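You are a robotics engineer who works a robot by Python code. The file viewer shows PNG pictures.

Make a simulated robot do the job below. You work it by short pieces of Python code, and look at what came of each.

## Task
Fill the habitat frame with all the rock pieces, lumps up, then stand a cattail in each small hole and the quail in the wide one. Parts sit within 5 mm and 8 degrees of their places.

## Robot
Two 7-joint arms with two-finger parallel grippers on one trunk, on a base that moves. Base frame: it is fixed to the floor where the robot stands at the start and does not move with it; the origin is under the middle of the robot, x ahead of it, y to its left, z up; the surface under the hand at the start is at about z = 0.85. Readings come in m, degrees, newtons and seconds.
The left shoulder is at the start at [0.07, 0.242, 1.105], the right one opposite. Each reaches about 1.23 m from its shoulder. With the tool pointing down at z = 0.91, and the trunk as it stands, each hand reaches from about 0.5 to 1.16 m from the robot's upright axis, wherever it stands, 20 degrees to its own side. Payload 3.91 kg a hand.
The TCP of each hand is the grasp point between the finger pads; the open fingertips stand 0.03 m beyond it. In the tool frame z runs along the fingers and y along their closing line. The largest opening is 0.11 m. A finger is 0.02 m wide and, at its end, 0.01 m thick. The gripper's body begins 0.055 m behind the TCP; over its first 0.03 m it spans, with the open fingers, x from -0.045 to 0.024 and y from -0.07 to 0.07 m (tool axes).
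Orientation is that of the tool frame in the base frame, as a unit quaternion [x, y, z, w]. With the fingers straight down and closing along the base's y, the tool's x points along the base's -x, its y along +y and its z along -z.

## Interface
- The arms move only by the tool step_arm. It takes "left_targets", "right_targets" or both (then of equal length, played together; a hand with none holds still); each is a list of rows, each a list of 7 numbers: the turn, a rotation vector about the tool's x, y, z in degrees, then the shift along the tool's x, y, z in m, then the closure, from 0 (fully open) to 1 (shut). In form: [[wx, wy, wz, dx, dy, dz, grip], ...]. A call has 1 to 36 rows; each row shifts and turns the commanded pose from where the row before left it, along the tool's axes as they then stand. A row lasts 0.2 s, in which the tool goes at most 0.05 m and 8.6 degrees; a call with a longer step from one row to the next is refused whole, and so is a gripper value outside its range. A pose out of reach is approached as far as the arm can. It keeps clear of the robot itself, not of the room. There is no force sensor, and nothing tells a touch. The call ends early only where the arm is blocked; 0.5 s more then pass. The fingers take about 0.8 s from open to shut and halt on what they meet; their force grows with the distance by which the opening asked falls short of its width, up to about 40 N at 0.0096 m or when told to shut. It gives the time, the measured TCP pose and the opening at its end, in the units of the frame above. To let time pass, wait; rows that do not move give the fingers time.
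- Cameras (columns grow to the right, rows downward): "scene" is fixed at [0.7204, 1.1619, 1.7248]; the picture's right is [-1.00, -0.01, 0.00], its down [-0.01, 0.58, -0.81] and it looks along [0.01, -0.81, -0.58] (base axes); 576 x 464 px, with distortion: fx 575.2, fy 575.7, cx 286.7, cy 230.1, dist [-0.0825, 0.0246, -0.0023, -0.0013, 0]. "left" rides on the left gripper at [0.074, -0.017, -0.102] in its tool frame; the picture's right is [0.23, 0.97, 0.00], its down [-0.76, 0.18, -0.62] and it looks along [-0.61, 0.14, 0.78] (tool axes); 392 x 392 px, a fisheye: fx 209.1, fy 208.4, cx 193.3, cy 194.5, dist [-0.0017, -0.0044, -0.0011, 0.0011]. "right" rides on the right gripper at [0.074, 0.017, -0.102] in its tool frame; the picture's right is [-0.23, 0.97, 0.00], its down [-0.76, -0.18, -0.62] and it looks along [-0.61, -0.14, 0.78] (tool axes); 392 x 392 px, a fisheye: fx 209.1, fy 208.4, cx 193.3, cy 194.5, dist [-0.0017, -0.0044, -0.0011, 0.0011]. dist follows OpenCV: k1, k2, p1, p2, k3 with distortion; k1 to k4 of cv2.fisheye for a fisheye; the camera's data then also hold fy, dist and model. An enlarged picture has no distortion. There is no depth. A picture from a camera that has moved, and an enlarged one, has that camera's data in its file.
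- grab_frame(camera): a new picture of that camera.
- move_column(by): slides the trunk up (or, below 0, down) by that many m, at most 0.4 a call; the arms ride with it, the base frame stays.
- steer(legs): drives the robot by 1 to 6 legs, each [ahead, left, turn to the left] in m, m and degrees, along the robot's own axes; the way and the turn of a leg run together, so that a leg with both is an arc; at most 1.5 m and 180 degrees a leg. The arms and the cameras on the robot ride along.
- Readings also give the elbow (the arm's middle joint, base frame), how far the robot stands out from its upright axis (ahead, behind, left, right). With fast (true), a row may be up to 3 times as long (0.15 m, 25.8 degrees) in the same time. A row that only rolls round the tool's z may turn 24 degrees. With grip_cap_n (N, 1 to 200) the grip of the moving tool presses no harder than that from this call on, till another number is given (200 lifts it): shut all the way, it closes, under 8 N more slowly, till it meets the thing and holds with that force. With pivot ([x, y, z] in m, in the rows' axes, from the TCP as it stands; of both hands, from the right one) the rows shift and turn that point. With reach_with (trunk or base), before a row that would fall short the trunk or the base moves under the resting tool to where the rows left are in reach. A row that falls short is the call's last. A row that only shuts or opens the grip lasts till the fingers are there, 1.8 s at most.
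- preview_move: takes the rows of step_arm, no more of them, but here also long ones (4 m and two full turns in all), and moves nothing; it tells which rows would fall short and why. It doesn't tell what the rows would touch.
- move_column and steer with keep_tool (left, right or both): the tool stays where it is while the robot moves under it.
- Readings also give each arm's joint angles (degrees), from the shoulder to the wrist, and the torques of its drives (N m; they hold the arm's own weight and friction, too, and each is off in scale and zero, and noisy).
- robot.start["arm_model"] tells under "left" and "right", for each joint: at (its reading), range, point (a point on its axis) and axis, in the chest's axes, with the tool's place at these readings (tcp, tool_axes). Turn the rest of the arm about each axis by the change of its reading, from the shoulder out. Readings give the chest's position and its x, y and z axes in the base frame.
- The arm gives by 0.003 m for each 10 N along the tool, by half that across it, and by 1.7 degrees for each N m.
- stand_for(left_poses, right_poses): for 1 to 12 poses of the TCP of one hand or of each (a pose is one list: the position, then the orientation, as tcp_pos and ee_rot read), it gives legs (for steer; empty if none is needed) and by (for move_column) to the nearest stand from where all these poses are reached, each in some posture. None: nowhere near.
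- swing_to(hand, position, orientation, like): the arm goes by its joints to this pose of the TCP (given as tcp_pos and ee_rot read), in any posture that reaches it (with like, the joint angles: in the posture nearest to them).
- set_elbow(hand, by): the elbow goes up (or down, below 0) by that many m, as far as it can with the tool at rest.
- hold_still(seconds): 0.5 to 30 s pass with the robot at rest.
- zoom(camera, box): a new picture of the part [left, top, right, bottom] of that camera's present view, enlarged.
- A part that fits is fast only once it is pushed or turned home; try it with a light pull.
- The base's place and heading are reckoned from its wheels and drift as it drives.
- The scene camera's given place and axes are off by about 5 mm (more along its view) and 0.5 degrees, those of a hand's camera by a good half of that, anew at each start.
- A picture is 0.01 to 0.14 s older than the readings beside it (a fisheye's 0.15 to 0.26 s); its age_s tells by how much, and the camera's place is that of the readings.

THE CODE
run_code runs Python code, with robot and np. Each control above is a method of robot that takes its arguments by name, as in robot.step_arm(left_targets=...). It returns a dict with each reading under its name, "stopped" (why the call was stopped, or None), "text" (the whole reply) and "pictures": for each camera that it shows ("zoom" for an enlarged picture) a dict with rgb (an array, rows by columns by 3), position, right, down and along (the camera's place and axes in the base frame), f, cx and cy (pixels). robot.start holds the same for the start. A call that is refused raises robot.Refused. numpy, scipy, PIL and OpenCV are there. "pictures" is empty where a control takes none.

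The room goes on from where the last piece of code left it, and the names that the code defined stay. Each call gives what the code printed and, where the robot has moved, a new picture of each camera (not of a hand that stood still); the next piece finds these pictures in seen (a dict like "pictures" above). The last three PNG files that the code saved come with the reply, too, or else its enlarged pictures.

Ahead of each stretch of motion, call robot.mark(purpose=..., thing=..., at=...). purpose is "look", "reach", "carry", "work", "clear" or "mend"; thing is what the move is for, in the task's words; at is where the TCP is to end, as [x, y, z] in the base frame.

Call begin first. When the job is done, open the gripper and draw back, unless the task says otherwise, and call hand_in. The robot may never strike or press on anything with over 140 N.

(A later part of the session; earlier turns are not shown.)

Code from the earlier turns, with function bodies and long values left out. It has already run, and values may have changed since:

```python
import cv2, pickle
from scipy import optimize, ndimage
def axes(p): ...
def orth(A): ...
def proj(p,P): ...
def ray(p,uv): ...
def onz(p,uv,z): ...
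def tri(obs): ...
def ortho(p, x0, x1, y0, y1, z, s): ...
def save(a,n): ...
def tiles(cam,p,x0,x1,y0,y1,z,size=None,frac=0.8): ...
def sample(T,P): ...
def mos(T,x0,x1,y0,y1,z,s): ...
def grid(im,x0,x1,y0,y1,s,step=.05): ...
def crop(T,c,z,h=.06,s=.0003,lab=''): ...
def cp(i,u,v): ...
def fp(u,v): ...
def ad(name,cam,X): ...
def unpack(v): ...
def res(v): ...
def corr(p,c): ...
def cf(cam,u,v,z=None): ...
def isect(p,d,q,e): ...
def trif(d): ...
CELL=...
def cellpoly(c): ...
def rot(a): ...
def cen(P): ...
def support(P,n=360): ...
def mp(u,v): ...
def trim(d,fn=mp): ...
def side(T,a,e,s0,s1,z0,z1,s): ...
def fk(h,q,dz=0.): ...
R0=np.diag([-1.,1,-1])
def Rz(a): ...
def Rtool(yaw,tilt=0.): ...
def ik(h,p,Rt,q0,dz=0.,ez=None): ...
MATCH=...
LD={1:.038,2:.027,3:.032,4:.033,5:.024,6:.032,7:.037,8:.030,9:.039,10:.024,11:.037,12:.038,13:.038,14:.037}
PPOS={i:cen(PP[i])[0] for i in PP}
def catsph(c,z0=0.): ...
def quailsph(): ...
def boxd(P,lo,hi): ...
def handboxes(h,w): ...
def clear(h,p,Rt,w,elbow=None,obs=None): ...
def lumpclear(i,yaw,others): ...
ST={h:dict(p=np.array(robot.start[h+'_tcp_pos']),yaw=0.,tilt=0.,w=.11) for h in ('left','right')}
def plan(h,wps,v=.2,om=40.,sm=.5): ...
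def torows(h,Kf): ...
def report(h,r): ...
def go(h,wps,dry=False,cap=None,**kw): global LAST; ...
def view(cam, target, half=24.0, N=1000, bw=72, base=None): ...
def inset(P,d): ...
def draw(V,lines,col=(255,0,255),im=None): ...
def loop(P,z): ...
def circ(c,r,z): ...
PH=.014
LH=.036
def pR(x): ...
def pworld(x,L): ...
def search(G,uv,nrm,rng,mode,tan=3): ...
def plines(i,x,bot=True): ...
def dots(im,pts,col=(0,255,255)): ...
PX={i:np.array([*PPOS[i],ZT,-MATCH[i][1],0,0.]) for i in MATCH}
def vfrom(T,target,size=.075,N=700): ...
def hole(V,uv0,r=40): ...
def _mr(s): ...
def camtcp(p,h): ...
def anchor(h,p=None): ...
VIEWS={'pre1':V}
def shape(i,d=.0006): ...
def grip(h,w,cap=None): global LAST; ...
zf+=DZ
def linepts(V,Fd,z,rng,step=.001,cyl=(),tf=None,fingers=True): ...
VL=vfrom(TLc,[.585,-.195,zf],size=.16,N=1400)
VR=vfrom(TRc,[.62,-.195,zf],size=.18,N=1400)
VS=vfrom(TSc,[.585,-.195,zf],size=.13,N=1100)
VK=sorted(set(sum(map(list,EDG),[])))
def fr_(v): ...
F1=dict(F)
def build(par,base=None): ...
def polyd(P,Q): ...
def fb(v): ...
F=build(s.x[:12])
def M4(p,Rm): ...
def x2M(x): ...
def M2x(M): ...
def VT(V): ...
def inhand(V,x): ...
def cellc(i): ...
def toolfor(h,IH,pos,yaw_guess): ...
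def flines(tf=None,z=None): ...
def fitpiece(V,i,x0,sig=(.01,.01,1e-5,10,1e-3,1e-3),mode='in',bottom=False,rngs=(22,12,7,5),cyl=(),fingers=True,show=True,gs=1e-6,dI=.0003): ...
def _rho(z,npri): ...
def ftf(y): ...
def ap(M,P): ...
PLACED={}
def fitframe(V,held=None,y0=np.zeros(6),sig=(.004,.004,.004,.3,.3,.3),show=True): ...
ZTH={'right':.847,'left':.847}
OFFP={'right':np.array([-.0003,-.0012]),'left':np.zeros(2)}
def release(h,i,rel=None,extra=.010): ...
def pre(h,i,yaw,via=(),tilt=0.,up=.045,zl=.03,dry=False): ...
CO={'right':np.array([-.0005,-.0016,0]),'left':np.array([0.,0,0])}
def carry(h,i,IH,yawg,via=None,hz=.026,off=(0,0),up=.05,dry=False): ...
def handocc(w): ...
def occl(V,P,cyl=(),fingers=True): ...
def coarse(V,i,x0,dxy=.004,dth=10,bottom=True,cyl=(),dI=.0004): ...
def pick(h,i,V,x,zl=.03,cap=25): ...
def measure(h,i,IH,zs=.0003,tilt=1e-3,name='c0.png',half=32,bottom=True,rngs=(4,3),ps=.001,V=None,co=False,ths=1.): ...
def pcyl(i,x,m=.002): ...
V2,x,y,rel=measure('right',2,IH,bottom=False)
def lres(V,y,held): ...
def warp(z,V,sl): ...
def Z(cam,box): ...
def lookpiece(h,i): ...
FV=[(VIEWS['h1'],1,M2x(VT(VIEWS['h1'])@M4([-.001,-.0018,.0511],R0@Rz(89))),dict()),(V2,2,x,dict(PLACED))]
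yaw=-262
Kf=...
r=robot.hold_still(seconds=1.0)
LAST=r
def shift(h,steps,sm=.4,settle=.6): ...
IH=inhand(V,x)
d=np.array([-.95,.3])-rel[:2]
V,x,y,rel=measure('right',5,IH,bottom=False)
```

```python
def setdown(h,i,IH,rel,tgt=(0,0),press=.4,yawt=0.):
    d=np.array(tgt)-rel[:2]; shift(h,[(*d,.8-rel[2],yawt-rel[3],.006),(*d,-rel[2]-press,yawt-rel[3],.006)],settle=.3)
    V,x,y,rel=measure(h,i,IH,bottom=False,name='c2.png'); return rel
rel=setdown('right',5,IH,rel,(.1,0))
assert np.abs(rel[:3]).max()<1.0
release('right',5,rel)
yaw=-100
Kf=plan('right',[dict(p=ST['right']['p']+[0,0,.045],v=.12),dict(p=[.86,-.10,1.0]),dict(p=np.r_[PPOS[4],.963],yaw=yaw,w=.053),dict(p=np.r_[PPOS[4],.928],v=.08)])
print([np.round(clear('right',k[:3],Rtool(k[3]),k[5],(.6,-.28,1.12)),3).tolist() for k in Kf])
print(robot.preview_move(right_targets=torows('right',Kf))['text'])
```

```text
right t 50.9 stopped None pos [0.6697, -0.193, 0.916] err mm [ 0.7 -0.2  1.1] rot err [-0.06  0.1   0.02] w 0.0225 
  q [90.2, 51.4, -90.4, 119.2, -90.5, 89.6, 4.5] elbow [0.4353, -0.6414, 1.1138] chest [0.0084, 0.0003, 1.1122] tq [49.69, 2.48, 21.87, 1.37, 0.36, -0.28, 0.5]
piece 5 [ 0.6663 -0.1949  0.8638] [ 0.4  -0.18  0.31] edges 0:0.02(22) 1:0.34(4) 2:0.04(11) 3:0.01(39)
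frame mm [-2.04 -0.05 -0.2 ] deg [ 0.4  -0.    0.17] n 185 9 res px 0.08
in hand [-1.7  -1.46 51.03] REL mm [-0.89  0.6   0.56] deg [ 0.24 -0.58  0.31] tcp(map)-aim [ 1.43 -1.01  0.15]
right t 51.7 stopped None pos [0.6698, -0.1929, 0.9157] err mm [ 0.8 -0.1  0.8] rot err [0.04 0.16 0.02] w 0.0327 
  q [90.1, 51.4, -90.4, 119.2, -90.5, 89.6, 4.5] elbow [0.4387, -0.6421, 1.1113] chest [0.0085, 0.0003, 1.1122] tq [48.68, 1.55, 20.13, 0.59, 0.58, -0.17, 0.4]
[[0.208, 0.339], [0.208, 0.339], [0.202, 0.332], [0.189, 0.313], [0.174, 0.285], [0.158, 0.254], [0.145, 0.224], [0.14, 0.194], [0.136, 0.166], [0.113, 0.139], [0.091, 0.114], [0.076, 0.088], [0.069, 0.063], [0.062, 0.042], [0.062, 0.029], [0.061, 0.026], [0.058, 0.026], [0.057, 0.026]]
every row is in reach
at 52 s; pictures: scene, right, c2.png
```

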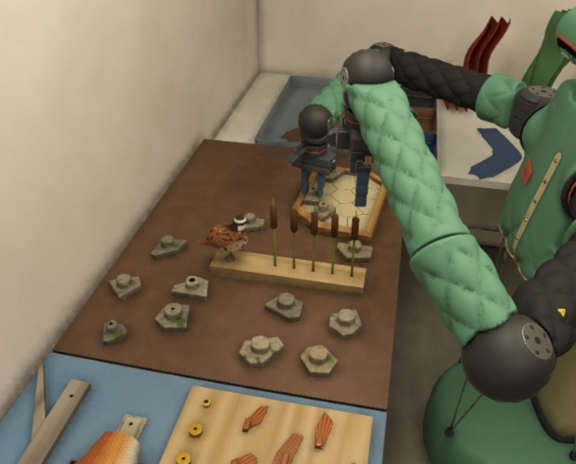

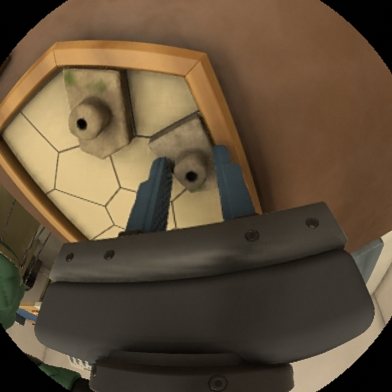

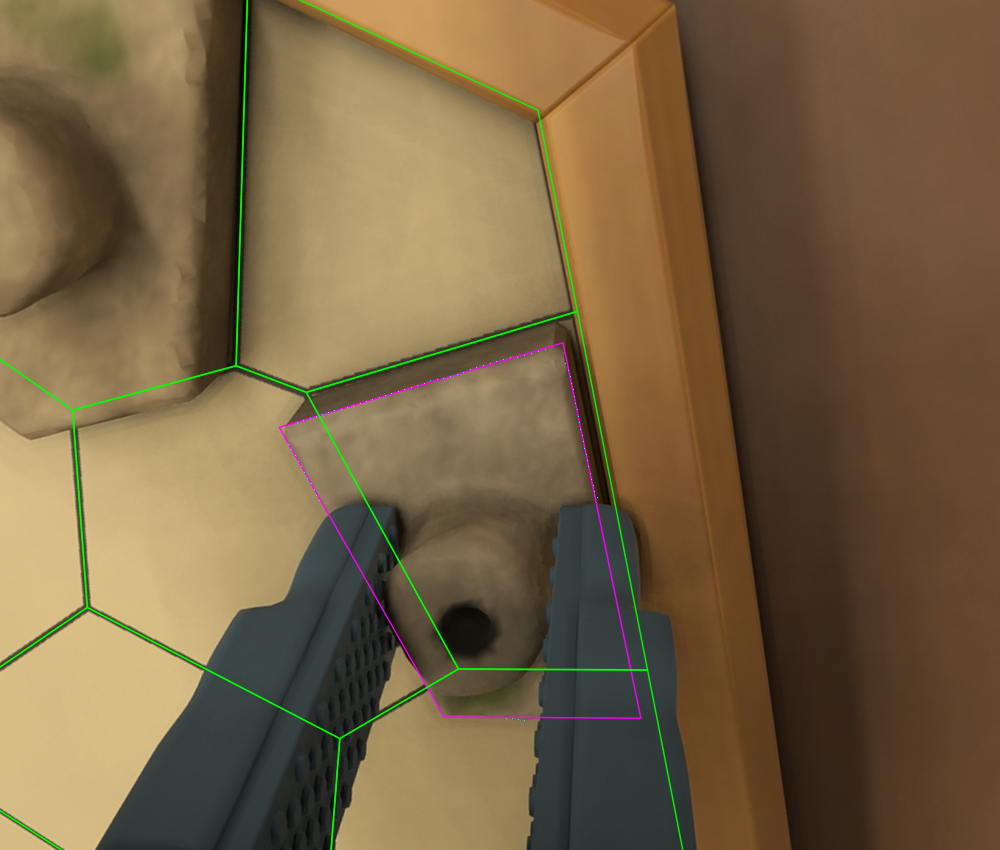

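```python
s=ST['right']['p'].copy(); e=np.array([.9,-.44,0])
robot.mark(purpose='work',thing='rock piece',at=(s+e*.006).tolist())
go('right',[dict(p=s+e*.0062,v=.012),dict(t=.4),dict(p=s+e*.002+[0,0,.004],v=.02),dict(p=s+e*.002+[0,0,.035],v=.08)],sm=.3)
def survey(h,ids,name='c0.png',held=None,V=None,half=36,tgt=None,show=True):
    V=V or view(h,ST[h]['p']-[0,0,.06] if tgt is None else tgt,half=half,N=1400); y=fitframe(V,held); M=ftf(y); im=draw(V,flines(lambda P:ap(M,P)),(0,255,0))
    for j in ids:
        cyl=[c for k in PLACED if k!=j for c in pcyl(k,M2x(M@x2M(PLACED[k])),0)]+(pcyl(*held,.001) if held else [])
        x=M2x(M@x2M(PLACED[j])); x=coarse(V,j,x,dxy=.0015,dth=2,bottom=False,cyl=cyl)
        x=fitpiece(V,j,x,sig=(.002,.002,1e-5,2,1e-3,1e-3),mode='any',rngs=(4,3),cyl=cyl,show=show); r=M2x(np.linalg.inv(M)@x2M(x))
        print('  placed',j,np.round((r[:2]-cellc(j))*1000,2),round(r[3],2),'pts',V['good']); im=dots(draw(V,plines(j,x,False),im=im),V['pts'])
        if V['good']>45: PLACED[j]=np.r_[r[:2],zf,r[3],0,0]
    save(cv2.resize(im[:1100],None,fx=.8,fy=.8,interpolation=cv2.INTER_AREA),name); return V,y
V,y=survey('right',[2,5])
```

```text
right t 54.2 stopped None pos [0.6697, -0.1959, 0.9469] err mm [-1.1 -2.2 -3. ] rot err [0.04 0.16 0.02] w 0.0326 
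  q [91.9, 51.4, -88.6, 118.9, -88.0, 91.9, 4.2] elbow [0.4365, -0.6416, 1.1268] chest [0.0087, 0.0003, 1.1121] tq [50.09, 1.15, 20.91, 0.48, 0.39, -0.15, 0.51]
frame mm [-1.8  -1.09 -2.73] deg [0.31 0.03 0.23] n 414 17 res px 0.10
piece 2 [ 0.6407 -0.1189  0.8611] [-0.94  0.31  0.03] edges 0:-0.14(50) 1:0.33(24) 2:-0.04(16) 3:-0.06(32) 4:0.08(40)
  placed 2 [-0.04 -0.14] -1.17 pts 162
piece 5 [ 0.6685 -0.1965  0.8607] [0.38 0.31 0.03] edges 0:0.03(40) 1:0.05(22) 2:0.08(28) 3:0.01(39)
  placed 5 [ 1.04 -0.13] 0.15 pts 129
at 54 s; pictures: scene, right, c0.png
```

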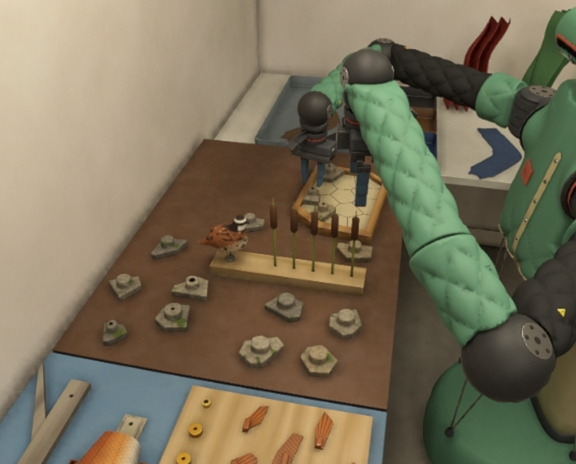

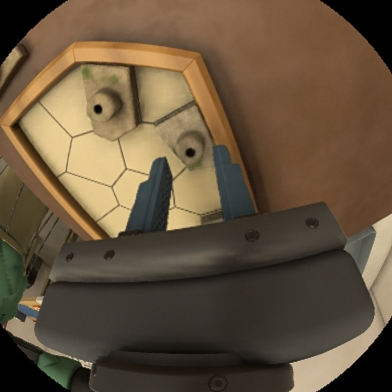

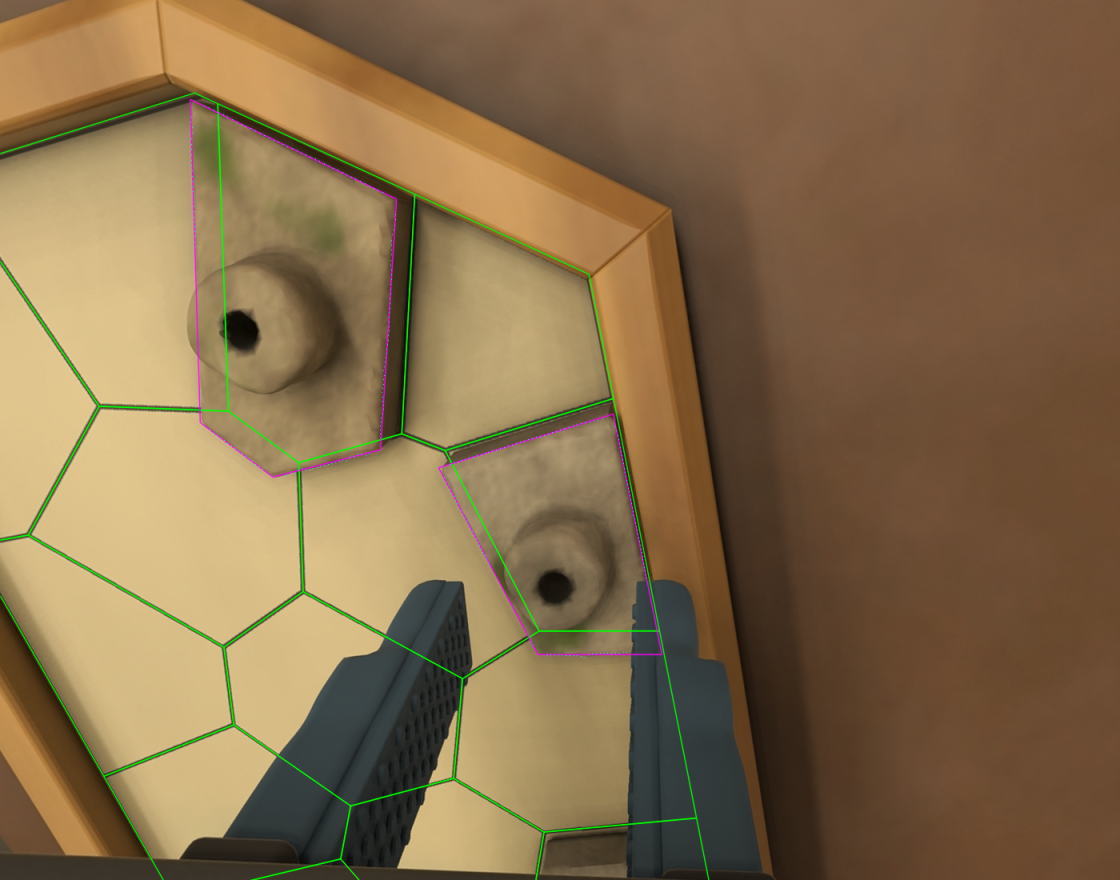

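```python
FV.append((V,None,None,dict(PLACED)))
def refineF():
    global F,PLACED
    data=[]; keep=PLACED
    for VV,i,x,pl in FV:
        PLACED=pl; held=(i,x) if i else None; y=fitframe(VV,held,show=False); M=ftf(y)
        cyl=[c for j,xj in pl.items() for c in pcyl(j,M2x(M@x2M(xj)))]+(pcyl(*held) if held else [])
        o=linepts(VV,F,zf,7,cyl=cyl,tf=lambda P:ap(M,P)); data.append((VV,y,{e:ray(VV,v[1]) for e,v in o.items()}))
    PLACED=keep; nv=len(VK); v0=np.concatenate([F[k] for k in VK])
    def f(v):
        D=dict(zip(VK,v[:2*nv].reshape(-1,2))); out=[]; pri=[(v[:2*nv]-v0)/.0004]
        for (VV,y0,o),y in zip(data,v[2*nv:].reshape(-1,6)):
            Mi=np.linalg.inv(ftf(y)); c=ap(Mi,VV['position'])
            for (a,b),d in o.items():
                d=d@Mi[:3,:3].T; q=(c+d*((zf-c[2])/d[:,2])[:,None])[:,:2]; e=D[b]-D[a]; e/=np.linalg.norm(e); out.append((q-D[a])@[-e[1],e[0]]/.0002)
            pri.append(y/[.003,.003,.003,.3,.3,.3])
        return np.concatenate(out+pri)
    s=optimize.least_squares(f,np.r_[v0,np.concatenate([d[1] for d in data])],loss='soft_l1',x_scale='jac')
    D=dict(F); D.update(zip(VK,s.x[:2*nv].reshape(-1,2))); D=build(np.zeros(12),D)
    print('res',np.median(np.abs(s.fun))*.2,{k:np.round((D[k]-F[k])*1000,2).tolist() for k in VK}); print(np.round(s.x[2*nv:].reshape(-1,6)*[1000,1000,1000,1,1,1],2)); F=D
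refineF()
V,y=survey('right',[2,5],V=V,name='c1.png')
V,x=pre('right',4,-100,via=[dict(p=[.86,-.10,1.0])],up=.02)
```

```text
res 0.027000292494181045 {'B10': [0.19, 0.64], 'B11': [-0.06, -0.2], 'B12': [-0.01, -0.03], 'B14': [0.15, -0.04], 'B15': [0.0, 0.0], 'B16': [0.0, 0.0], 'B2': [0.08, 0.26], 'B3': [0.0, 0.0], 'B4': [-0.02, -0.06], 'B6': [-0.5, 0.15], 'B7': [1.03, -0.31], 'a': [-0.13, 0.15], 'b': [-0.07, -0.06], 'c': [-0.18, 0.12], 'd': [0.01, 0.01], 'e': [-0.01, -0.05], 'f': [0.13, -0.08], 'g': [-0.02, -0.03], 'h': [-0.04, 0.12], 'i': [0.03, -0.13], 'j': [-0.18, 0.07], 'k': [-0.13, -0.35], 'l': [0.31, -0.37], 'm': [-0.16, -0.06], 'n': [0.67, -0.1], 'o': [-0.34, 0.09]}
[[-0.43  0.43  0.96 -0.64  0.11  0.39]
 [ 0.76  2.72 -1.46  0.47 -0.27 -0.37]
 [-2.34  0.04 -1.5   0.55  0.13  0.1 ]
 [-2.64 -0.14 -0.35  0.57  0.06  0.11]
 [-1.83 -1.14 -2.9   0.6   0.18  0.06]]
frame mm [-1.81 -1.14 -2.88] deg [0.59 0.17 0.08] n 413 17 res px 0.07
piece 2 [ 0.6407 -0.1189  0.8612] [-1.01  0.59  0.18] edges 0:-0.19(50) 1:0.34(24) 2:-0.10(16) 3:-0.12(33) 4:0.07(40)
  placed 2 [-0.22  0.1 ] -1.09 pts 163
piece 5 [ 0.6683 -0.1966  0.8603] [0.29 0.59 0.18] edges 0:-0.02(40) 1:0.03(22) 2:0.00(28) 3:0.02(39)
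  placed 5 [ 0.96 -0.01] 0.21 pts 129
rows 17 clear [0.057 0.026] every row is in reach
right t 58.0 stopped None pos [1.0332, 0.0246, 0.9257] err mm [ 0.7  0.3 -2.3] rot err [-0.24  0.1   0.18] w 0.0527 
  q [91.2, 6.3, -89.9, 45.7, -89.7, 90.5, -40.9] elbow [0.6123, -0.2656, 1.1182] chest [0.0131, 0.0032, 1.1057] tq [77.11, 2.44, 16.22, 0.36, 0.47, -0.21, 0.41]
piece 4 [1.0305 0.0237 0.8453] [-102.14   -0.     -0.  ] edges 0:-0.08(34) 1:0.46(23) 2:-0.08(49) 3:0.58(13) 4:-0.19(65) 12:-0.31(49) 13:0.37(14)
piece minus tcp mm [ -2.8  -1.1 -79.5] map diff [-2.5 -1.1]
at 58 s; pictures: scene, right, c1.png, c0.png
```

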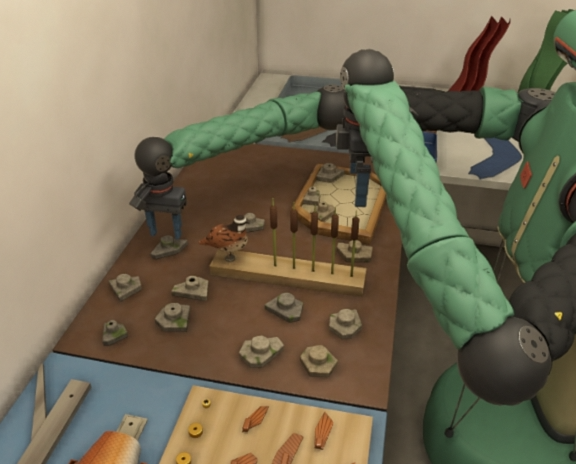

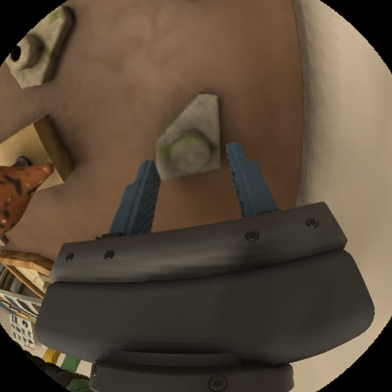

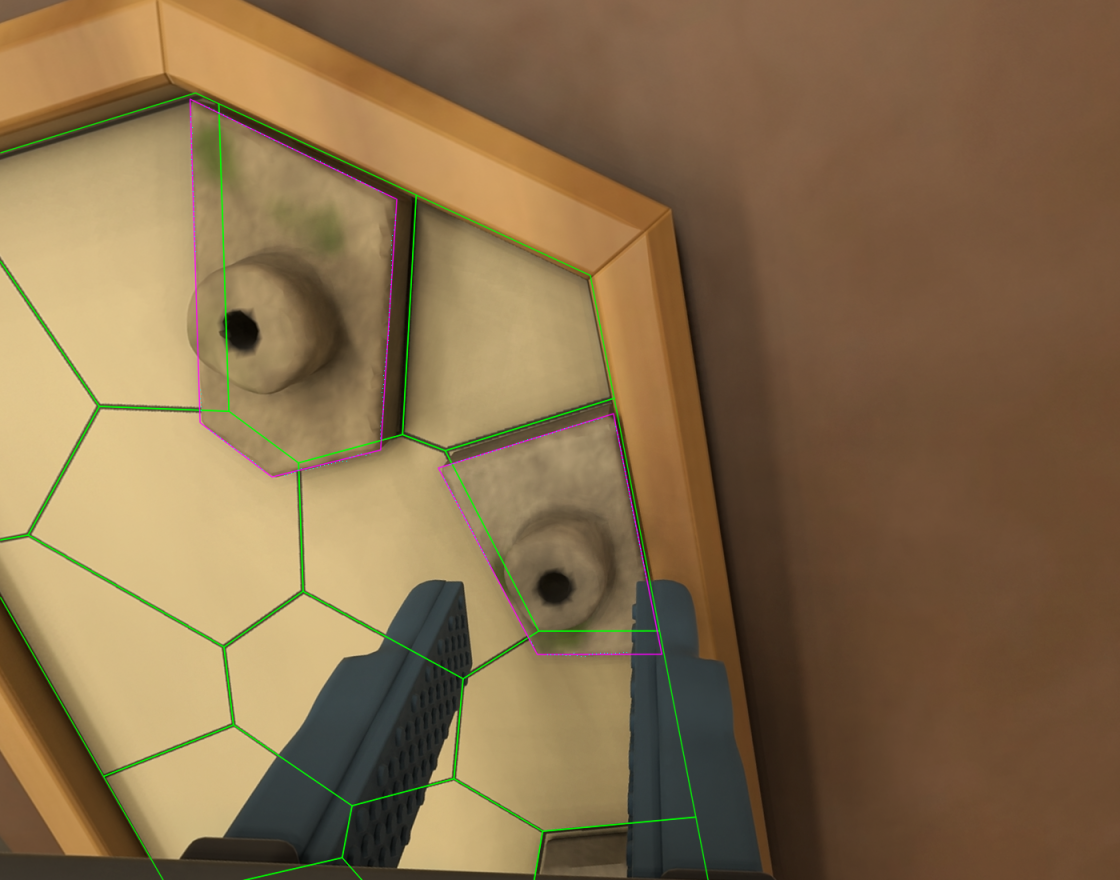

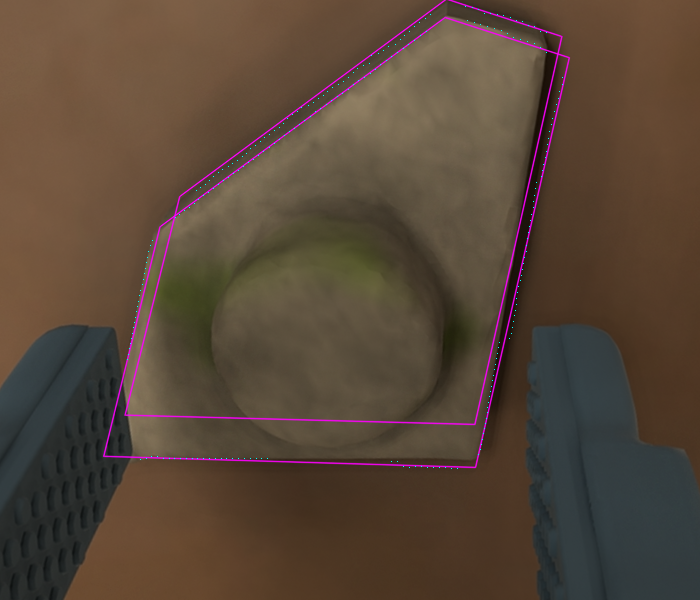

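```python
def search(G,uv,nrm,rng,mode,tan=3):
    s=np.arange(-rng-6,rng+6.01,.5); tg=np.c_[-nrm[:,1],nrm[:,0]]; pr=0
    for k in np.linspace(-tan,tan,5):
        q=(uv+tg*k)[:,None,:]+nrm[:,None,:]*s[None,:,None]
        pr=pr+cv2.remap(G,q[...,0].astype(np.float32),q[...,1].astype(np.float32),cv2.INTER_LINEAR)/5
    if mode=='line': g=ndimage.gaussian_filter1d(pr.mean(-1),5,axis=1,order=2)*25
    else:
        dd=ndimage.gaussian_filter1d(pr,2.5,axis=1,order=1)*2
        g={'any':lambda:np.linalg.norm(dd,axis=-1),'in':lambda:-dd.mean(-1),'tab':lambda:(dd[...,0]-dd[...,1])*3}[mode]()
    gw=g*np.exp(-.5*(s/(rng*1.0))**2); gw[:,:12]=-9; gw[:,-12:]=-9; k=gw.argmax(1); n=np.arange(len(k))
    a,b,c=g[n,k-1],g[n,k],g[n,k+1]; den=a-2*b+c; off=np.clip(np.where(den<-1e-9,(a-c)/(2*np.minimum(den,-1e-9)),0),-1,1)
    return uv+nrm*(s[k]+off*.5)[:,None],b
def coarse(V,i,x0,dxy=.004,dth=10,bottom=True,cyl=(),dI=.0004,mode='any'):
    G=cv2.GaussianBlur(np.log(V['rgb'].astype(np.float32)+8),(0,0),2.); gx=cv2.Sobel(G,cv2.CV_32F,1,0)/8; gy=cv2.Sobel(G,cv2.CV_32F,0,1)/8
    Q=shape(i); E=np.roll(Q,-1,0)-Q; Ln=np.linalg.norm(E,axis=1); No=-np.sign(cen(Q)[1])*np.c_[-E[:,1],E[:,0]]/Ln[:,None]; best=[]
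    g=np.arange(-dxy,dxy+1e-6,.00025); D=np.array([(a,b,0) for a in g for b in g]); ok=None
    x=np.array(x0[:6],float); L=[];Nl=[];B=[]
    for k in range(len(Q)):
        t=np.arange(.001,Ln[k]-.001,.0015)/Ln[k]; pts=Q[k]+t[:,None]*E[k]
        if not len(t): continue
        v=V['position']-pworld(x,np.r_[pts.mean(0),0]); face=(pR(x)@np.r_[No[k],0])@v/np.linalg.norm(v)
        for z in ([PH,0] if bottom and face>.1 else [PH]):
            L+=[np.r_[p-No[k]*dI*(z==0),z] for p in pts]; Nl+=[np.r_[No[k],0]]*len(pts); B+=[(z==0) or face<.1]*len(pts)
    L,Nl,B=map(np.array,(L,Nl,B)); c=pworld(x,[0,0,LH*.8]); ok=~occl(V,pworld(x,L),[(c[0],c[1],LD[i]/2+.0015,x[2]+LH)]+list(cyl)); L,Nl,B=L[ok],Nl[ok],B[ok]
    if len(L)<8: return x
    for th in np.arange(-dth,dth+.01,.5):
        x=np.array(x0[:6],float); x[3]+=th; P=pworld(x,L)
        uv=proj(V,P); tg=proj(V,pworld(x,L+np.c_[-Nl[:,1],Nl[:,0],Nl[:,2]]*.001))-uv; tg/=np.linalg.norm(tg,axis=1)[:,None]; nr=np.c_[-tg[:,1],tg[:,0]]; nr*=np.sign(((proj(V,pworld(x,L+Nl*.001))-uv)*nr).sum(1))[:,None]
        q=proj(V,P[None]+D[:,None]).astype(np.float32)
        d=cv2.remap(gx,q[...,0],q[...,1],cv2.INTER_LINEAR)*nr[:,0,None]+cv2.remap(gy,q[...,0],q[...,1],cv2.INTER_LINEAR)*nr[:,1,None]
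        sil=np.linalg.norm(d,axis=-1)/1.7 if mode=='any' else np.maximum(d[...,0]-d[...,1],0)*2 if mode=='tab' else np.maximum(-d.mean(-1),0)
        sc=np.tanh(np.where(B,sil,np.maximum(-d.mean(-1),0))/.03).sum(1); k=sc.argmax(); x[:3]+=D[k]; best.append((sc[k],x))
    return max(best,key=lambda b:b[0])[1]
def refineF():
    global F,PLACED
    data=[]; keep=PLACED
    for VV,i,x,pl in FV:
        PLACED=pl; held=(i,x) if i else None; y=fitframe(VV,held,show=False); M=ftf(y)
        cyl=[c for j,xj in pl.items() for c in pcyl(j,M2x(M@x2M(xj)),.003)]+(pcyl(*held,.003) if held else [])
        o=linepts(VV,F,zf,7,cyl=cyl,tf=lambda P:ap(M,P)); data.append((VV,y,{e:ray(VV,v[1]) for e,v in o.items()},[.003]*3+[.25]*3))
    for VV in (VL,VR,VS):
        o=linepts(VV,F,zf,6); data.append((VV,np.zeros(6),{e:ray(VV,v[1]) for e,v in o.items()},[.0003]*2+[.002]+[.1]*3))
    PLACED=keep; nv=len(VK); v0=np.concatenate([F[k] for k in VK]); npri=2*nv+6*len(data)
    def f(v):
        D=dict(zip(VK,v[:2*nv].reshape(-1,2))); out=[]; pri=[(v[:2*nv]-v0)/.002]
        for (VV,y0,o,sg),y in zip(data,v[2*nv:].reshape(-1,6)):
            Mi=np.linalg.inv(ftf(y)); c=ap(Mi,VV['position'])
            for (a,b),d in o.items():
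                d=d@Mi[:3,:3].T; q=(c+d*((zf-c[2])/d[:,2])[:,None])[:,:2]; e=D[b]-D[a]; e/=np.linalg.norm(e); out.append((q-D[a])@[-e[1],e[0]]/.00015)
            pri.append(y/sg)
        return np.concatenate(out+pri)
    def rho(z):
        r=np.array([np.log1p(z),1/(1+z),-1/(1+z)**2]); r[0,-npri:]=z[-npri:]; r[1,-npri:]=1; r[2,-npri:]=0; return r
    s=optimize.least_squares(f,np.r_[v0,np.concatenate([d[1] for d in data])],loss=rho,x_scale='jac')
    D=dict(F); D.update(zip(VK,s.x[:2*nv].reshape(-1,2))); D=build(np.zeros(12),D)
    print('res',np.median(np.abs(s.fun))*.15,{k:np.round((D[k]-F1[k])*1000,2).tolist() for k in VK if k[0]!='B'}); print(np.round(s.x[2*nv:].reshape(-1,6)*[1000,1000,1000,1,1,1],2)); F=D
    k=0
    for n,(VV,y0,o,sg) in enumerate(data):
        for e,d in o.items():
            r=s.fun[k:k+len(d)]*.15; k+=len(d)
            if abs(np.median(r))>.12: print(n,e,len(d),round(np.median(r),2),end=';')
for k in VK:
    if k[0]!='B': F[k]=F1[k].copy()
refineF()
x0=PX[4].copy(); x0[2]=.8465
x=fitpiece(V,4,coarse(V,4,x0,dxy=.006,dth=3,mode='tab'),sig=(.003,.003,.0015,3,1e-3,1e-3),mode='tab',bottom=True,rngs=(5,4))
save(dots(draw(V,plines(4,x)),V['pts'])[100:750,100:800],'c0.png')
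```

```text
res 0.022939875903796026 {'a': [0.08, -0.11], 'b': [0.05, -0.12], 'c': [0.04, -0.12], 'd': [0.05, -0.14], 'e': [0.03, -0.19], 'f': [0.05, -0.2], 'g': [0.07, -0.17], 'h': [0.1, -0.11], 'i': [0.07, -0.12], 'j': [0.07, -0.09], 'k': [0.08, -0.13], 'l': [0.08, -0.14], 'm': [0.06, -0.13], 'n': [0.07, -0.14], 'o': [0.09, -0.08]}
[[-1.06  0.19 -0.4   0.15 -0.11  0.26]
 [ 0.48  3.05 -1.64  0.3  -0.32 -0.36]
 [-2.6   0.19 -1.62  0.27  0.07  0.2 ]
 [-2.95  0.   -0.49  0.25 -0.    0.25]
 [-1.82 -0.92 -2.64  0.31  0.02  0.2 ]
 [-0.08  0.22  0.07 -0.01  0.05 -0.08]
 [ 0.23 -0.25  0.98 -0.08  0.22  0.01]
 [-0.06 -0.08 -0.13  0.03 -0.01 -0.01]]
1 ('a', 'b') 8 0.23;1 ('g', 'h') 20 -0.18;1 ('i', 'j') 13 -0.37;1 ('i', 'k') 5 -0.18;3 ('k', 'o') 10 0.14;4 ('B10', 'n') 16 0.98;4 ('B7', 'n') 4 -2.16;4 ('l', 'n') 8 -0.34;6 ('i', 'k') 7 0.85;piece 4 [1.0299 0.0242 0.8453] [-99.84  -0.     0.  ] edges 0:-0.07(36) 1:0.36(23) 2:-0.30(46) 3:0.36(13) 4:-0.08(64) 12:-0.32(30) 13:0.33(13)
at 58 s; pictures: c0.png
```

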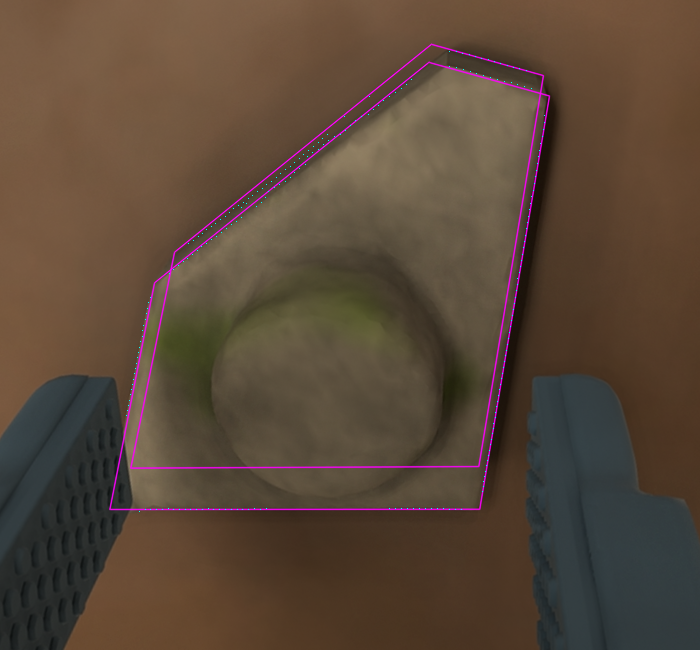

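```python
SH={}
def shape(i,d=.0006):
    Q=cellpoly(MATCH[i][0]); c=cen(Q)[0]
    return inset(SH[i] if i in SH else Q-c,d)
def refshape(V,i,x,apply=True):
    G=np.log(V['rgb'].astype(np.float32)+8); nm=CELL[MATCH[i][0]].split(); Q0=cellpoly(MATCH[i][0])-cellc(i); n=len(Q0)
    bd=[nm[k][0]=='B' and nm[(k+1)%n][0]=='B' for k in range(n)]
    E=np.roll(Q0,-1,0)-Q0; Ln=np.linalg.norm(E,axis=1); No=-np.sign(cen(Q0)[1])*np.c_[-E[:,1],E[:,0]]/Ln[:,None]; par=np.zeros((n,2)); x=x.copy(); x0=x.copy()
    for rng in (12,7,4):
        dat=[]
        for k in range(n):
            if Ln[k]<.009: continue
            t=np.arange(.003,Ln[k]-.003,.001)/Ln[k]; L=np.c_[Q0[k]+t[:,None]*E[k]+No[k]*(par[k,0]+par[k,1]*(2*t-1)-.0006)[:,None],np.full(len(t),PH)]
            P=pworld(x,L); c=pworld(x,[0,0,LH*.8]); ok=~occl(V,P,[(c[0],c[1],LD[i]/2+.0025,x[2]+LH+.001)])
            if ok.sum()<3: continue
            P,L,t=P[ok],L[ok],t[ok]; uv=proj(V,P); tg=proj(V,pworld(x,L+np.r_[E[k]*.01,0]))-uv; tg/=np.linalg.norm(tg,axis=1)[:,None]; nr=np.c_[-tg[:,1],tg[:,0]]; nr*=np.sign(((proj(V,pworld(x,L+np.r_[No[k]*.001,0]))-uv)*nr).sum(1))[:,None]
            m,g=search(G,uv,nr,rng,'in'); dat.append((k,t,m))
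        fr=[k for k in range(n) if bd[k]]
        def f(v):
            p=np.zeros((n,2)); p[fr]=v[4:].reshape(-1,2); o=[]
            for k,t,m in dat:
                q=(onz(V,m,v[2]+PH)[:,:2]-v[:2])@rot(np.radians(v[3])); o.append(((q-Q0[k])@No[k]+.0006-p[k,0]-p[k,1]*(2*t-1))/.0002)
            return np.concatenate(o+[[(v[2]-x0[2])/.0001],v[4:]/.0005])
        s=optimize.least_squares(f,np.r_[x[:4],par[fr].ravel()],loss=lambda z:_rho(z,1+2*len(fr)),x_scale='jac'); x[:4]=s.x[:4]; par[fr]=s.x[4:].reshape(-1,2)
    print('shape',i,np.round(x[:4],4),{nm[k]+'-'+nm[(k+1)%n]:np.round(par[k]*1000,2).tolist() for k in fr},'res',round(np.median(np.abs(s.fun))*.2,3))
    A=[Q0[k]+No[k]*(par[k,0]-par[k,1]) for k in range(n)]; B_=[Q0[k]+E[k]+No[k]*(par[k,0]+par[k,1]) for k in range(n)]
    if apply: SH[i]=np.array([isect(A[k-1],B_[k-1]-A[k-1],A[k],B_[k]-A[k]) for k in range(n)])
    return x
x[2]=VT(V)[2,3]-.0803
x=refshape(V,4,x); x=fitpiece(V,4,x,sig=(.003,.003,.0005,3,1e-3,1e-3),mode='tab',bottom=True,rngs=(5,4))
im=dots(draw(V,plines(4,x)),V['pts'])[100:750,100:800]
for i,k,x0 in ((2,'pre2',[.9536,-.0868,.8461,149.78,0,0]),(5,'pre5',[.7,.0216,.8463,-145.48,0,0]),(1,'pre1b',[.9631,-.2011,.8468,75.8,0,0])): refshape(VIEWS[k],i,np.array(x0))
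save(im,'c0.png')
```

```text
shape 4 [ 1.02980e+00  2.39000e-02  8.44600e-01 -9.98496e+01] {'B7-B8': [0.47, 0.05], 'B8-B9': [-0.8, -0.95], 'B9-B10': [0.55, 0.27]} res 0.026
piece 4 [1.0298 0.024  0.8447] [-99.83  -0.     0.  ] edges 0:0.01(36) 1:-0.00(21) 2:0.02(52) 3:-0.02(10) 4:0.01(65) 12:0.04(52) 13:-0.08(10)
shape 2 [ 9.536000e-01 -8.670000e-02  8.459000e-01  1.497373e+02] {'B15-B16': [0.25, -0.44]} res 0.097
shape 5 [ 7.001000e-01  2.160000e-02  8.462000e-01 -1.450492e+02] {'B2-B3': [0.41, -0.73]} res 0.095
shape 1 [ 0.9633 -0.2012  0.8468 75.9185] {'B4-B5': [-0.33, 0.01], 'B5-B6': [-0.16, -0.24]} res 0.023
at 58 s; pictures: c0.png
```

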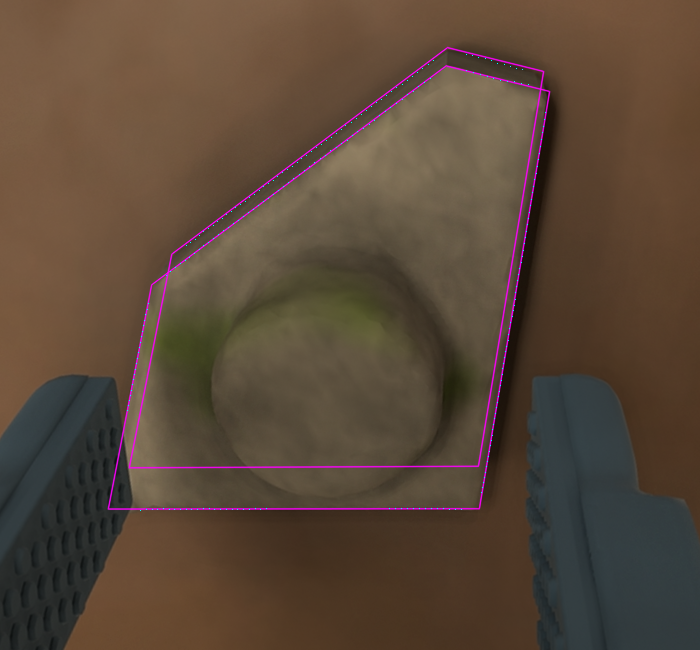

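```python
for k in (1,2,5): SH.pop(k)
def fit_tab(V,i,x0,dxy,dth,zs): return fitpiece(V,i,coarse(V,i,x0,dxy=dxy,dth=dth,mode='tab'),sig=(.003,.003,zs,3,1e-3,1e-3),mode='tab',bottom=True,rngs=(5,4))
def pick(h,i,V,x,zl=.03,cap=25):
    s=ST[h]; T=VT(V); Rt=Rtool(s['yaw'],s['tilt']); d=x[:3]-T[:3,3]
    lat=d-Rz(s['yaw'])@R0@CO[h]+Rt[:,2]*[-1,-1,0]*.022; g=s['p']+[lat[0],lat[1],-zl]
    robot.mark(purpose='reach',thing='rock piece',at=g.tolist())
    go(h,[dict(p=g,v=.06)],sm=.4); z1=[LAST[h+'_tcp_pos'][2],g[2]]
    V=view(h,x[:3]+[0,0,.018],half=23,N=900); z1.append(VT(V)[2,3]); VIEWS['g%d'%i]=V
    x1=fit_tab(V,i,np.r_[x[:2],VT(V)[2,3]-np.mean(z1)+ZTH[h],x[3:]],.005,1,.001)
    save(dots(draw(V,plines(i,x1)),V['pts'])[100:750,100:800],'c1.png')
    assert V['good']>55 and np.linalg.norm(x1[:2]-x[:2])<.006,'piece not found'
    I1=inhand(V,x1); grip(h,0.,cap=cap); assert abs(LAST[h+'_width']-LD[i])<.008
    V=view(h,x[:3]+[0,0,.018],half=23,N=900); z1+=[VT(V)[2,3],LAST[h+'_tcp_pos'][2]]; VIEWS['c%d'%i]=V
    T=VT(V); x0=M2x(T@I1); x0[2]=T[2,3]-(np.mean(z1)-ZTH[h])
    x2=fit_tab(V,i,x0,.004,12,.0005); IH=inhand(V,x2); print('z',np.round(z1,4),'in hand',np.round(IH[:3,3]*1000,2))
    save(dots(draw(V,plines(i,x2)),V['pts'])[100:750,100:800],'c1.png'); return IH
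def carry(h,i,IH,yawg,via=None,hz=.026,off=(0,0),up=.05,dry=False,ap_=.04):
    p,yaw=toolfor(h,IH,np.r_[cellc(i)+np.array(off)/1000,zf-.001+hz],yawg); s=ST[h]['p']
    if via is None: via=[dict(p=(s+p)/2*[1,1,0]+[0,0,1.0],yaw=(yaw+ST[h]['yaw'])/2)]
    W=[dict(p=s+[0,0,up],v=.12)]+list(via)+[dict(p=p+[0,0,ap_],yaw=yaw),dict(p=p,v=.06),dict(t=.8)]
    go(h,W,dry=True)
    if dry: return W
    robot.mark(purpose='carry',thing='rock piece',at=(p-[0,0,hz]).tolist()); go(h,W)
IH=pick('right',4,V,x)
carry('right',4,IH,0,via=[dict(p=[.88,-.09,1.0],yaw=-75)],off=(1.2,.9))
V,x,y,rel=measure('right',4,IH,co=True); FV.append((V,4,x,dict(PLACED)))
```

```text
right t 59.4 stopped None pos [1.0295, 0.0238, 0.8969] err mm [-1.2 -0.5 -1.1] rot err [-0.24  0.1   0.18] w 0.0525 
  q [89.7, 6.8, -90.4, 46.6, -90.3, 89.0, -40.4] elbow [0.6094, -0.2725, 1.1031] chest [0.0127, 0.0031, 1.1058] tq [72.83, 1.47, 15.16, 0.5, 0.52, -0.14, 0.36]
piece 4 [1.0296 0.0235 0.8454] [-99.88  -0.     0.  ] edges 0:-0.11(26) 1:-0.12(1) 2:0.00(52) 3:0.02(10) 4:-0.01(52) 12:-0.02(52) 13:-0.10(10)
right t 60.7 stopped None pos [1.0296, 0.0235, 0.8972] err mm [-1.1 -0.8 -0.8] rot err [-0.24  0.1   0.18] w 0.0313 
  q [89.7, 6.8, -90.4, 46.6, -90.3, 89.0, -40.4] elbow [0.6094, -0.2725, 1.1031] chest [0.0127, 0.0031, 1.1057] tq [71.99, 2.46, 14.18, 1.57, 0.52, 0.03, 0.38]
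piece 4 [1.0292 0.0239 0.847 ] [-99.61   0.    -0.  ] edges 0:-0.73(5) 1:-0.54(1) 2:0.00(52) 3:0.09(10) 4:-0.08(31) 12:-0.04(52) 13:0.00(10)
z [0.8969 0.898  0.8979 0.8982 0.8972] in hand [ 1.3  -1.61 51.25]
rows 28 clear [0.047 0.028] every row is in reach
right t 66.4 stopped None pos [0.5129, -0.2891, 0.9378] err mm [ 0.1 -1.5 -1.9] rot err [ 0.11 -0.   -0.1 ] w 0.0313 
  q [90.1, 70.3, -86.8, 138.9, -87.9, 92.0, -111.0] elbow [0.2851, -0.7401, 1.1119] chest [0.0101, -0.0007, 1.1086] tq [34.67, 2.34, 18.52, 0.68, 0.44, -0.13, 0.43]
piece 4 [ 0.5101 -0.2904  0.8858] [-0.36 -0.03  0.06] edges 0:-0.57(5) 1:-0.50(1) 2:-0.08(52) 3:0.09(10) 4:-0.09(31) 12:-0.03(52) 13:0.02(10)
frame mm [ 0.27 -0.39 -2.  ] deg [-0.23  0.19  0.11] n 259 10 res px 0.08
in hand [ 1.27 -1.65 51.44] REL mm [-0.68  0.15 23.76] deg [-0.47  0.2  -0.13] tcp(map)-aim [-2.06 -0.96 -1.04]
at 66 s; pictures: scene, right, c1.png, c0.png
```

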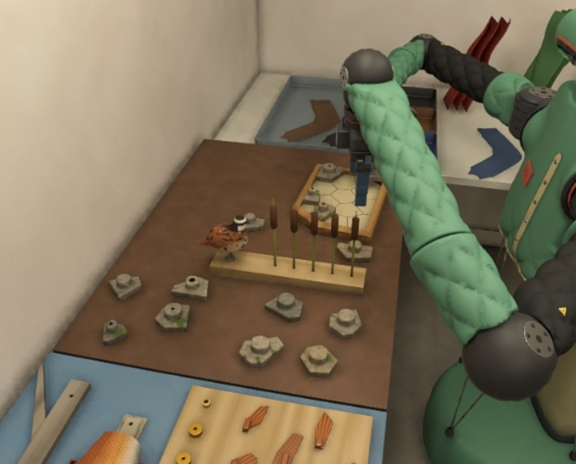

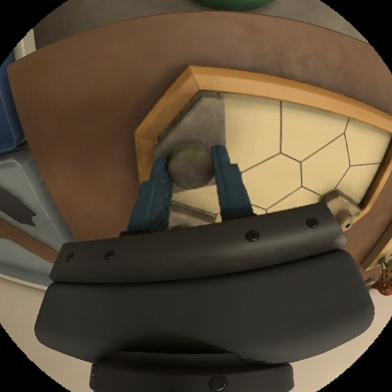

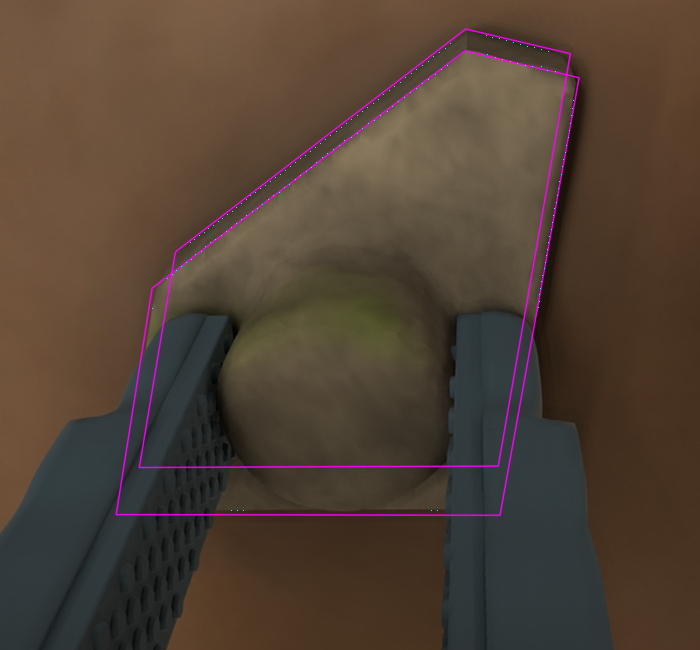

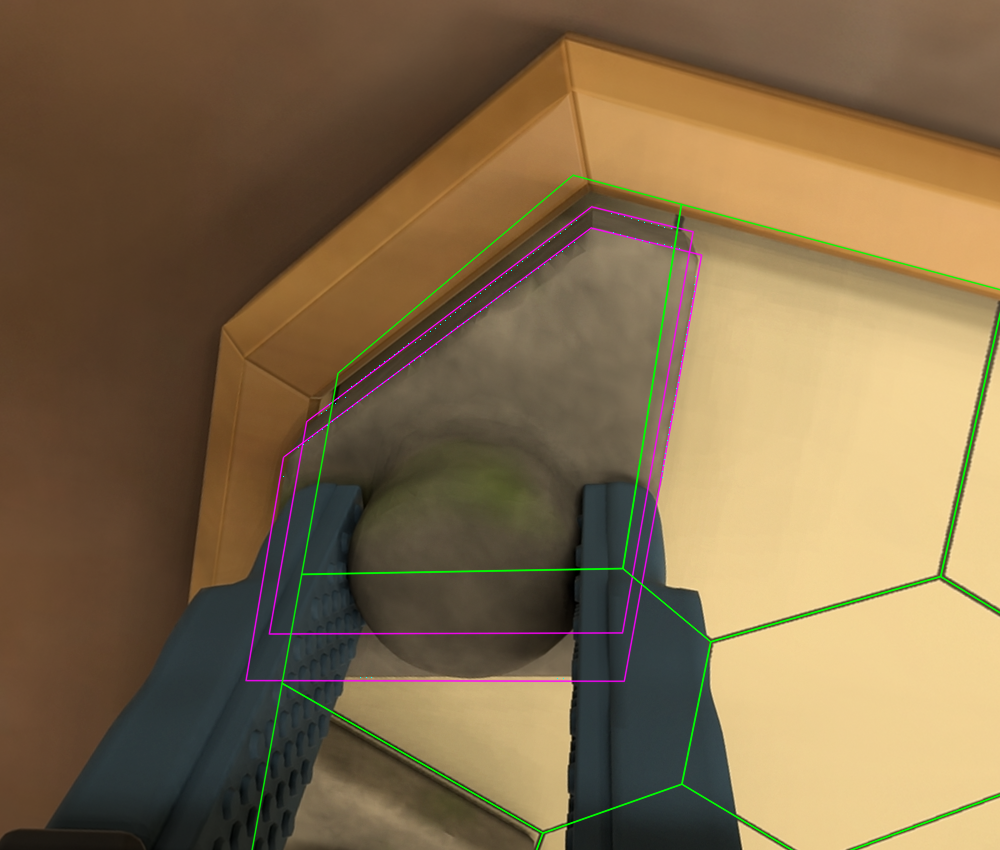

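```python
def insert(h,i,IH,rel,off,home,yawt=0.,press=.5,drop=None):
    d=np.array(off)-rel[:2]; e=np.array(home)-rel[:2]; a=yawt-rel[3]; s=ST[h]['p']
    robot.mark(purpose='carry',thing='rock piece',at=(s+np.r_[e,-rel[2]]/1000).tolist())
    shift(h,[(*d,min(0,20-rel[2]),a,.015),(*d,1.2-rel[2],a,.025),(*e,.6-rel[2],a,.006),(*e,-press-rel[2],a,.005)],settle=.6)
    V,x,y,rel=measure(h,i,IH,bottom=False); return V,x,y,rel
IH=inhand(V,x)
V,x,y,rel=insert('right',4,IH,rel,(1.5,1.1),(-.8,-.6))
```

```text
right t 69.3 stopped None pos [0.513, -0.2902, 0.9136] err mm [ 0.3 -1.8 -1.8] rot err [ 0.46 -0.23 -0.34] w 0.0313 
  q [87.8, 70.7, -87.7, 139.0, -90.8, 90.1, -111.7] elbow [0.2833, -0.7405, 1.1013] chest [0.0105, -0.0002, 1.1086] tq [32.52, 4.18, 15.97, 2.03, 1.21, 0.76, 0.25]
piece 4 [ 0.5121 -0.2918  0.8632] [ 0.18  0.26 -0.15] edges 0:-0.48(5) 1:-0.21(1) 2:-0.02(52) 3:-0.10(10) 4:-0.03(31)
frame mm [ 3.37  0.21 -3.25] deg [ 0.22 -0.3   0.19] n 183 8 res px 0.24
in hand [ 1.32 -1.26 51.6 ] REL mm [-1.81 -1.63  3.84] deg [-0.02  0.04  0.15] tcp(map)-aim [-2.77 -2.23  3.44]
at 69 s; pictures: scene, right, c0.png
```

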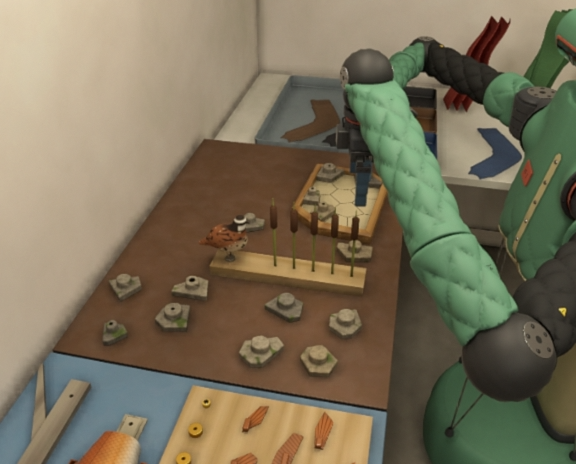

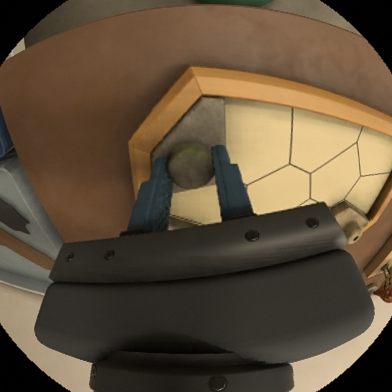

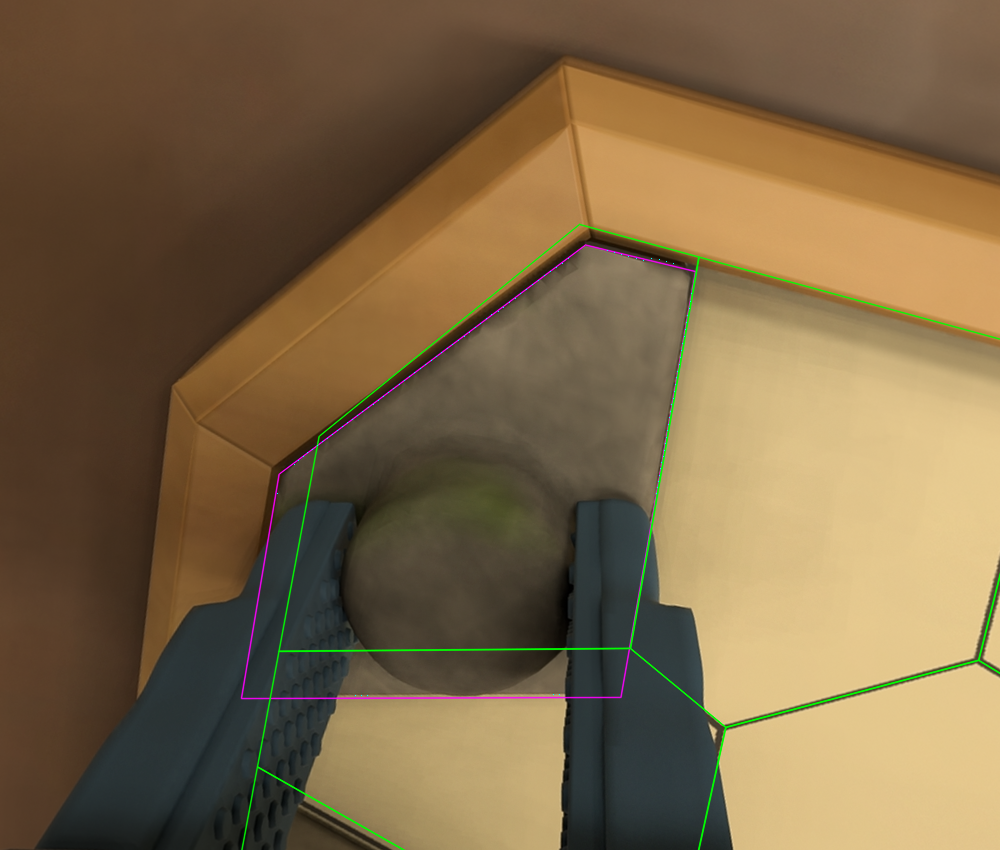

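```python
lres(V,y,(4,x)); print()
y2=fitframe(V,(4,x),y0=np.array([.0003,-.0004,-.002,-.2,.15,.1]),sig=(.002,.002,.002,.15,.15,.3)); lres(V,y2,(4,x))
im=dots(draw(V,flines(lambda P:ap(ftf(y2),P)),(0,255,0)),V['fpts'],(255,0,0)); save(im[300:1150,400:1300],'c0.png')
zs=view('scene',[.51,-.29,.87],half=3,N=600,bw=96); zl=view('left',[.51,-.29,.87],half=6,N=600,bw=64); save(np.hstack([zs['rgb'],zl['rgb']]),'c1.png')
```

```text
('B11', 'm') 48 [-0.2 -0.  -0.7];('B6', 'o') 46 [-9.  -7.8  9.5];('c', 'h') 8 [0.2 0.4 0.5];('g', 'h') 30 [ 0.4 -0.  -0.3];('g', 'm') 25 [-0.5 -0.1  0.1];('h', 'i') 25 [-0.   0.4 -9.5];('l', 'm') 42 [-0.2 -0.1  0.4];
frame mm [ 1.68 -0.93 -1.3 ] deg [-0.2   0.24  0.2 ] n 174 6 res px 0.08
('B11', 'm') 48 [ 1.7  0.3 -0.1];('B6', 'o') 43 [-0.5 -0.5  9.5];('a', 'b') 3 [9.5 9.  8. ];('c', 'h') 8 [0.  0.  0.1];('g', 'h') 30 [-0.1 -0.   0.1];('g', 'm') 25 [-0.1  0.  -0. ];('h', 'i') 24 [-0.1  0.2 -9.5];('l', 'm') 41 [ 0.1 -0.   0.1];
at 69 s; pictures: c0.png, c1.png
```

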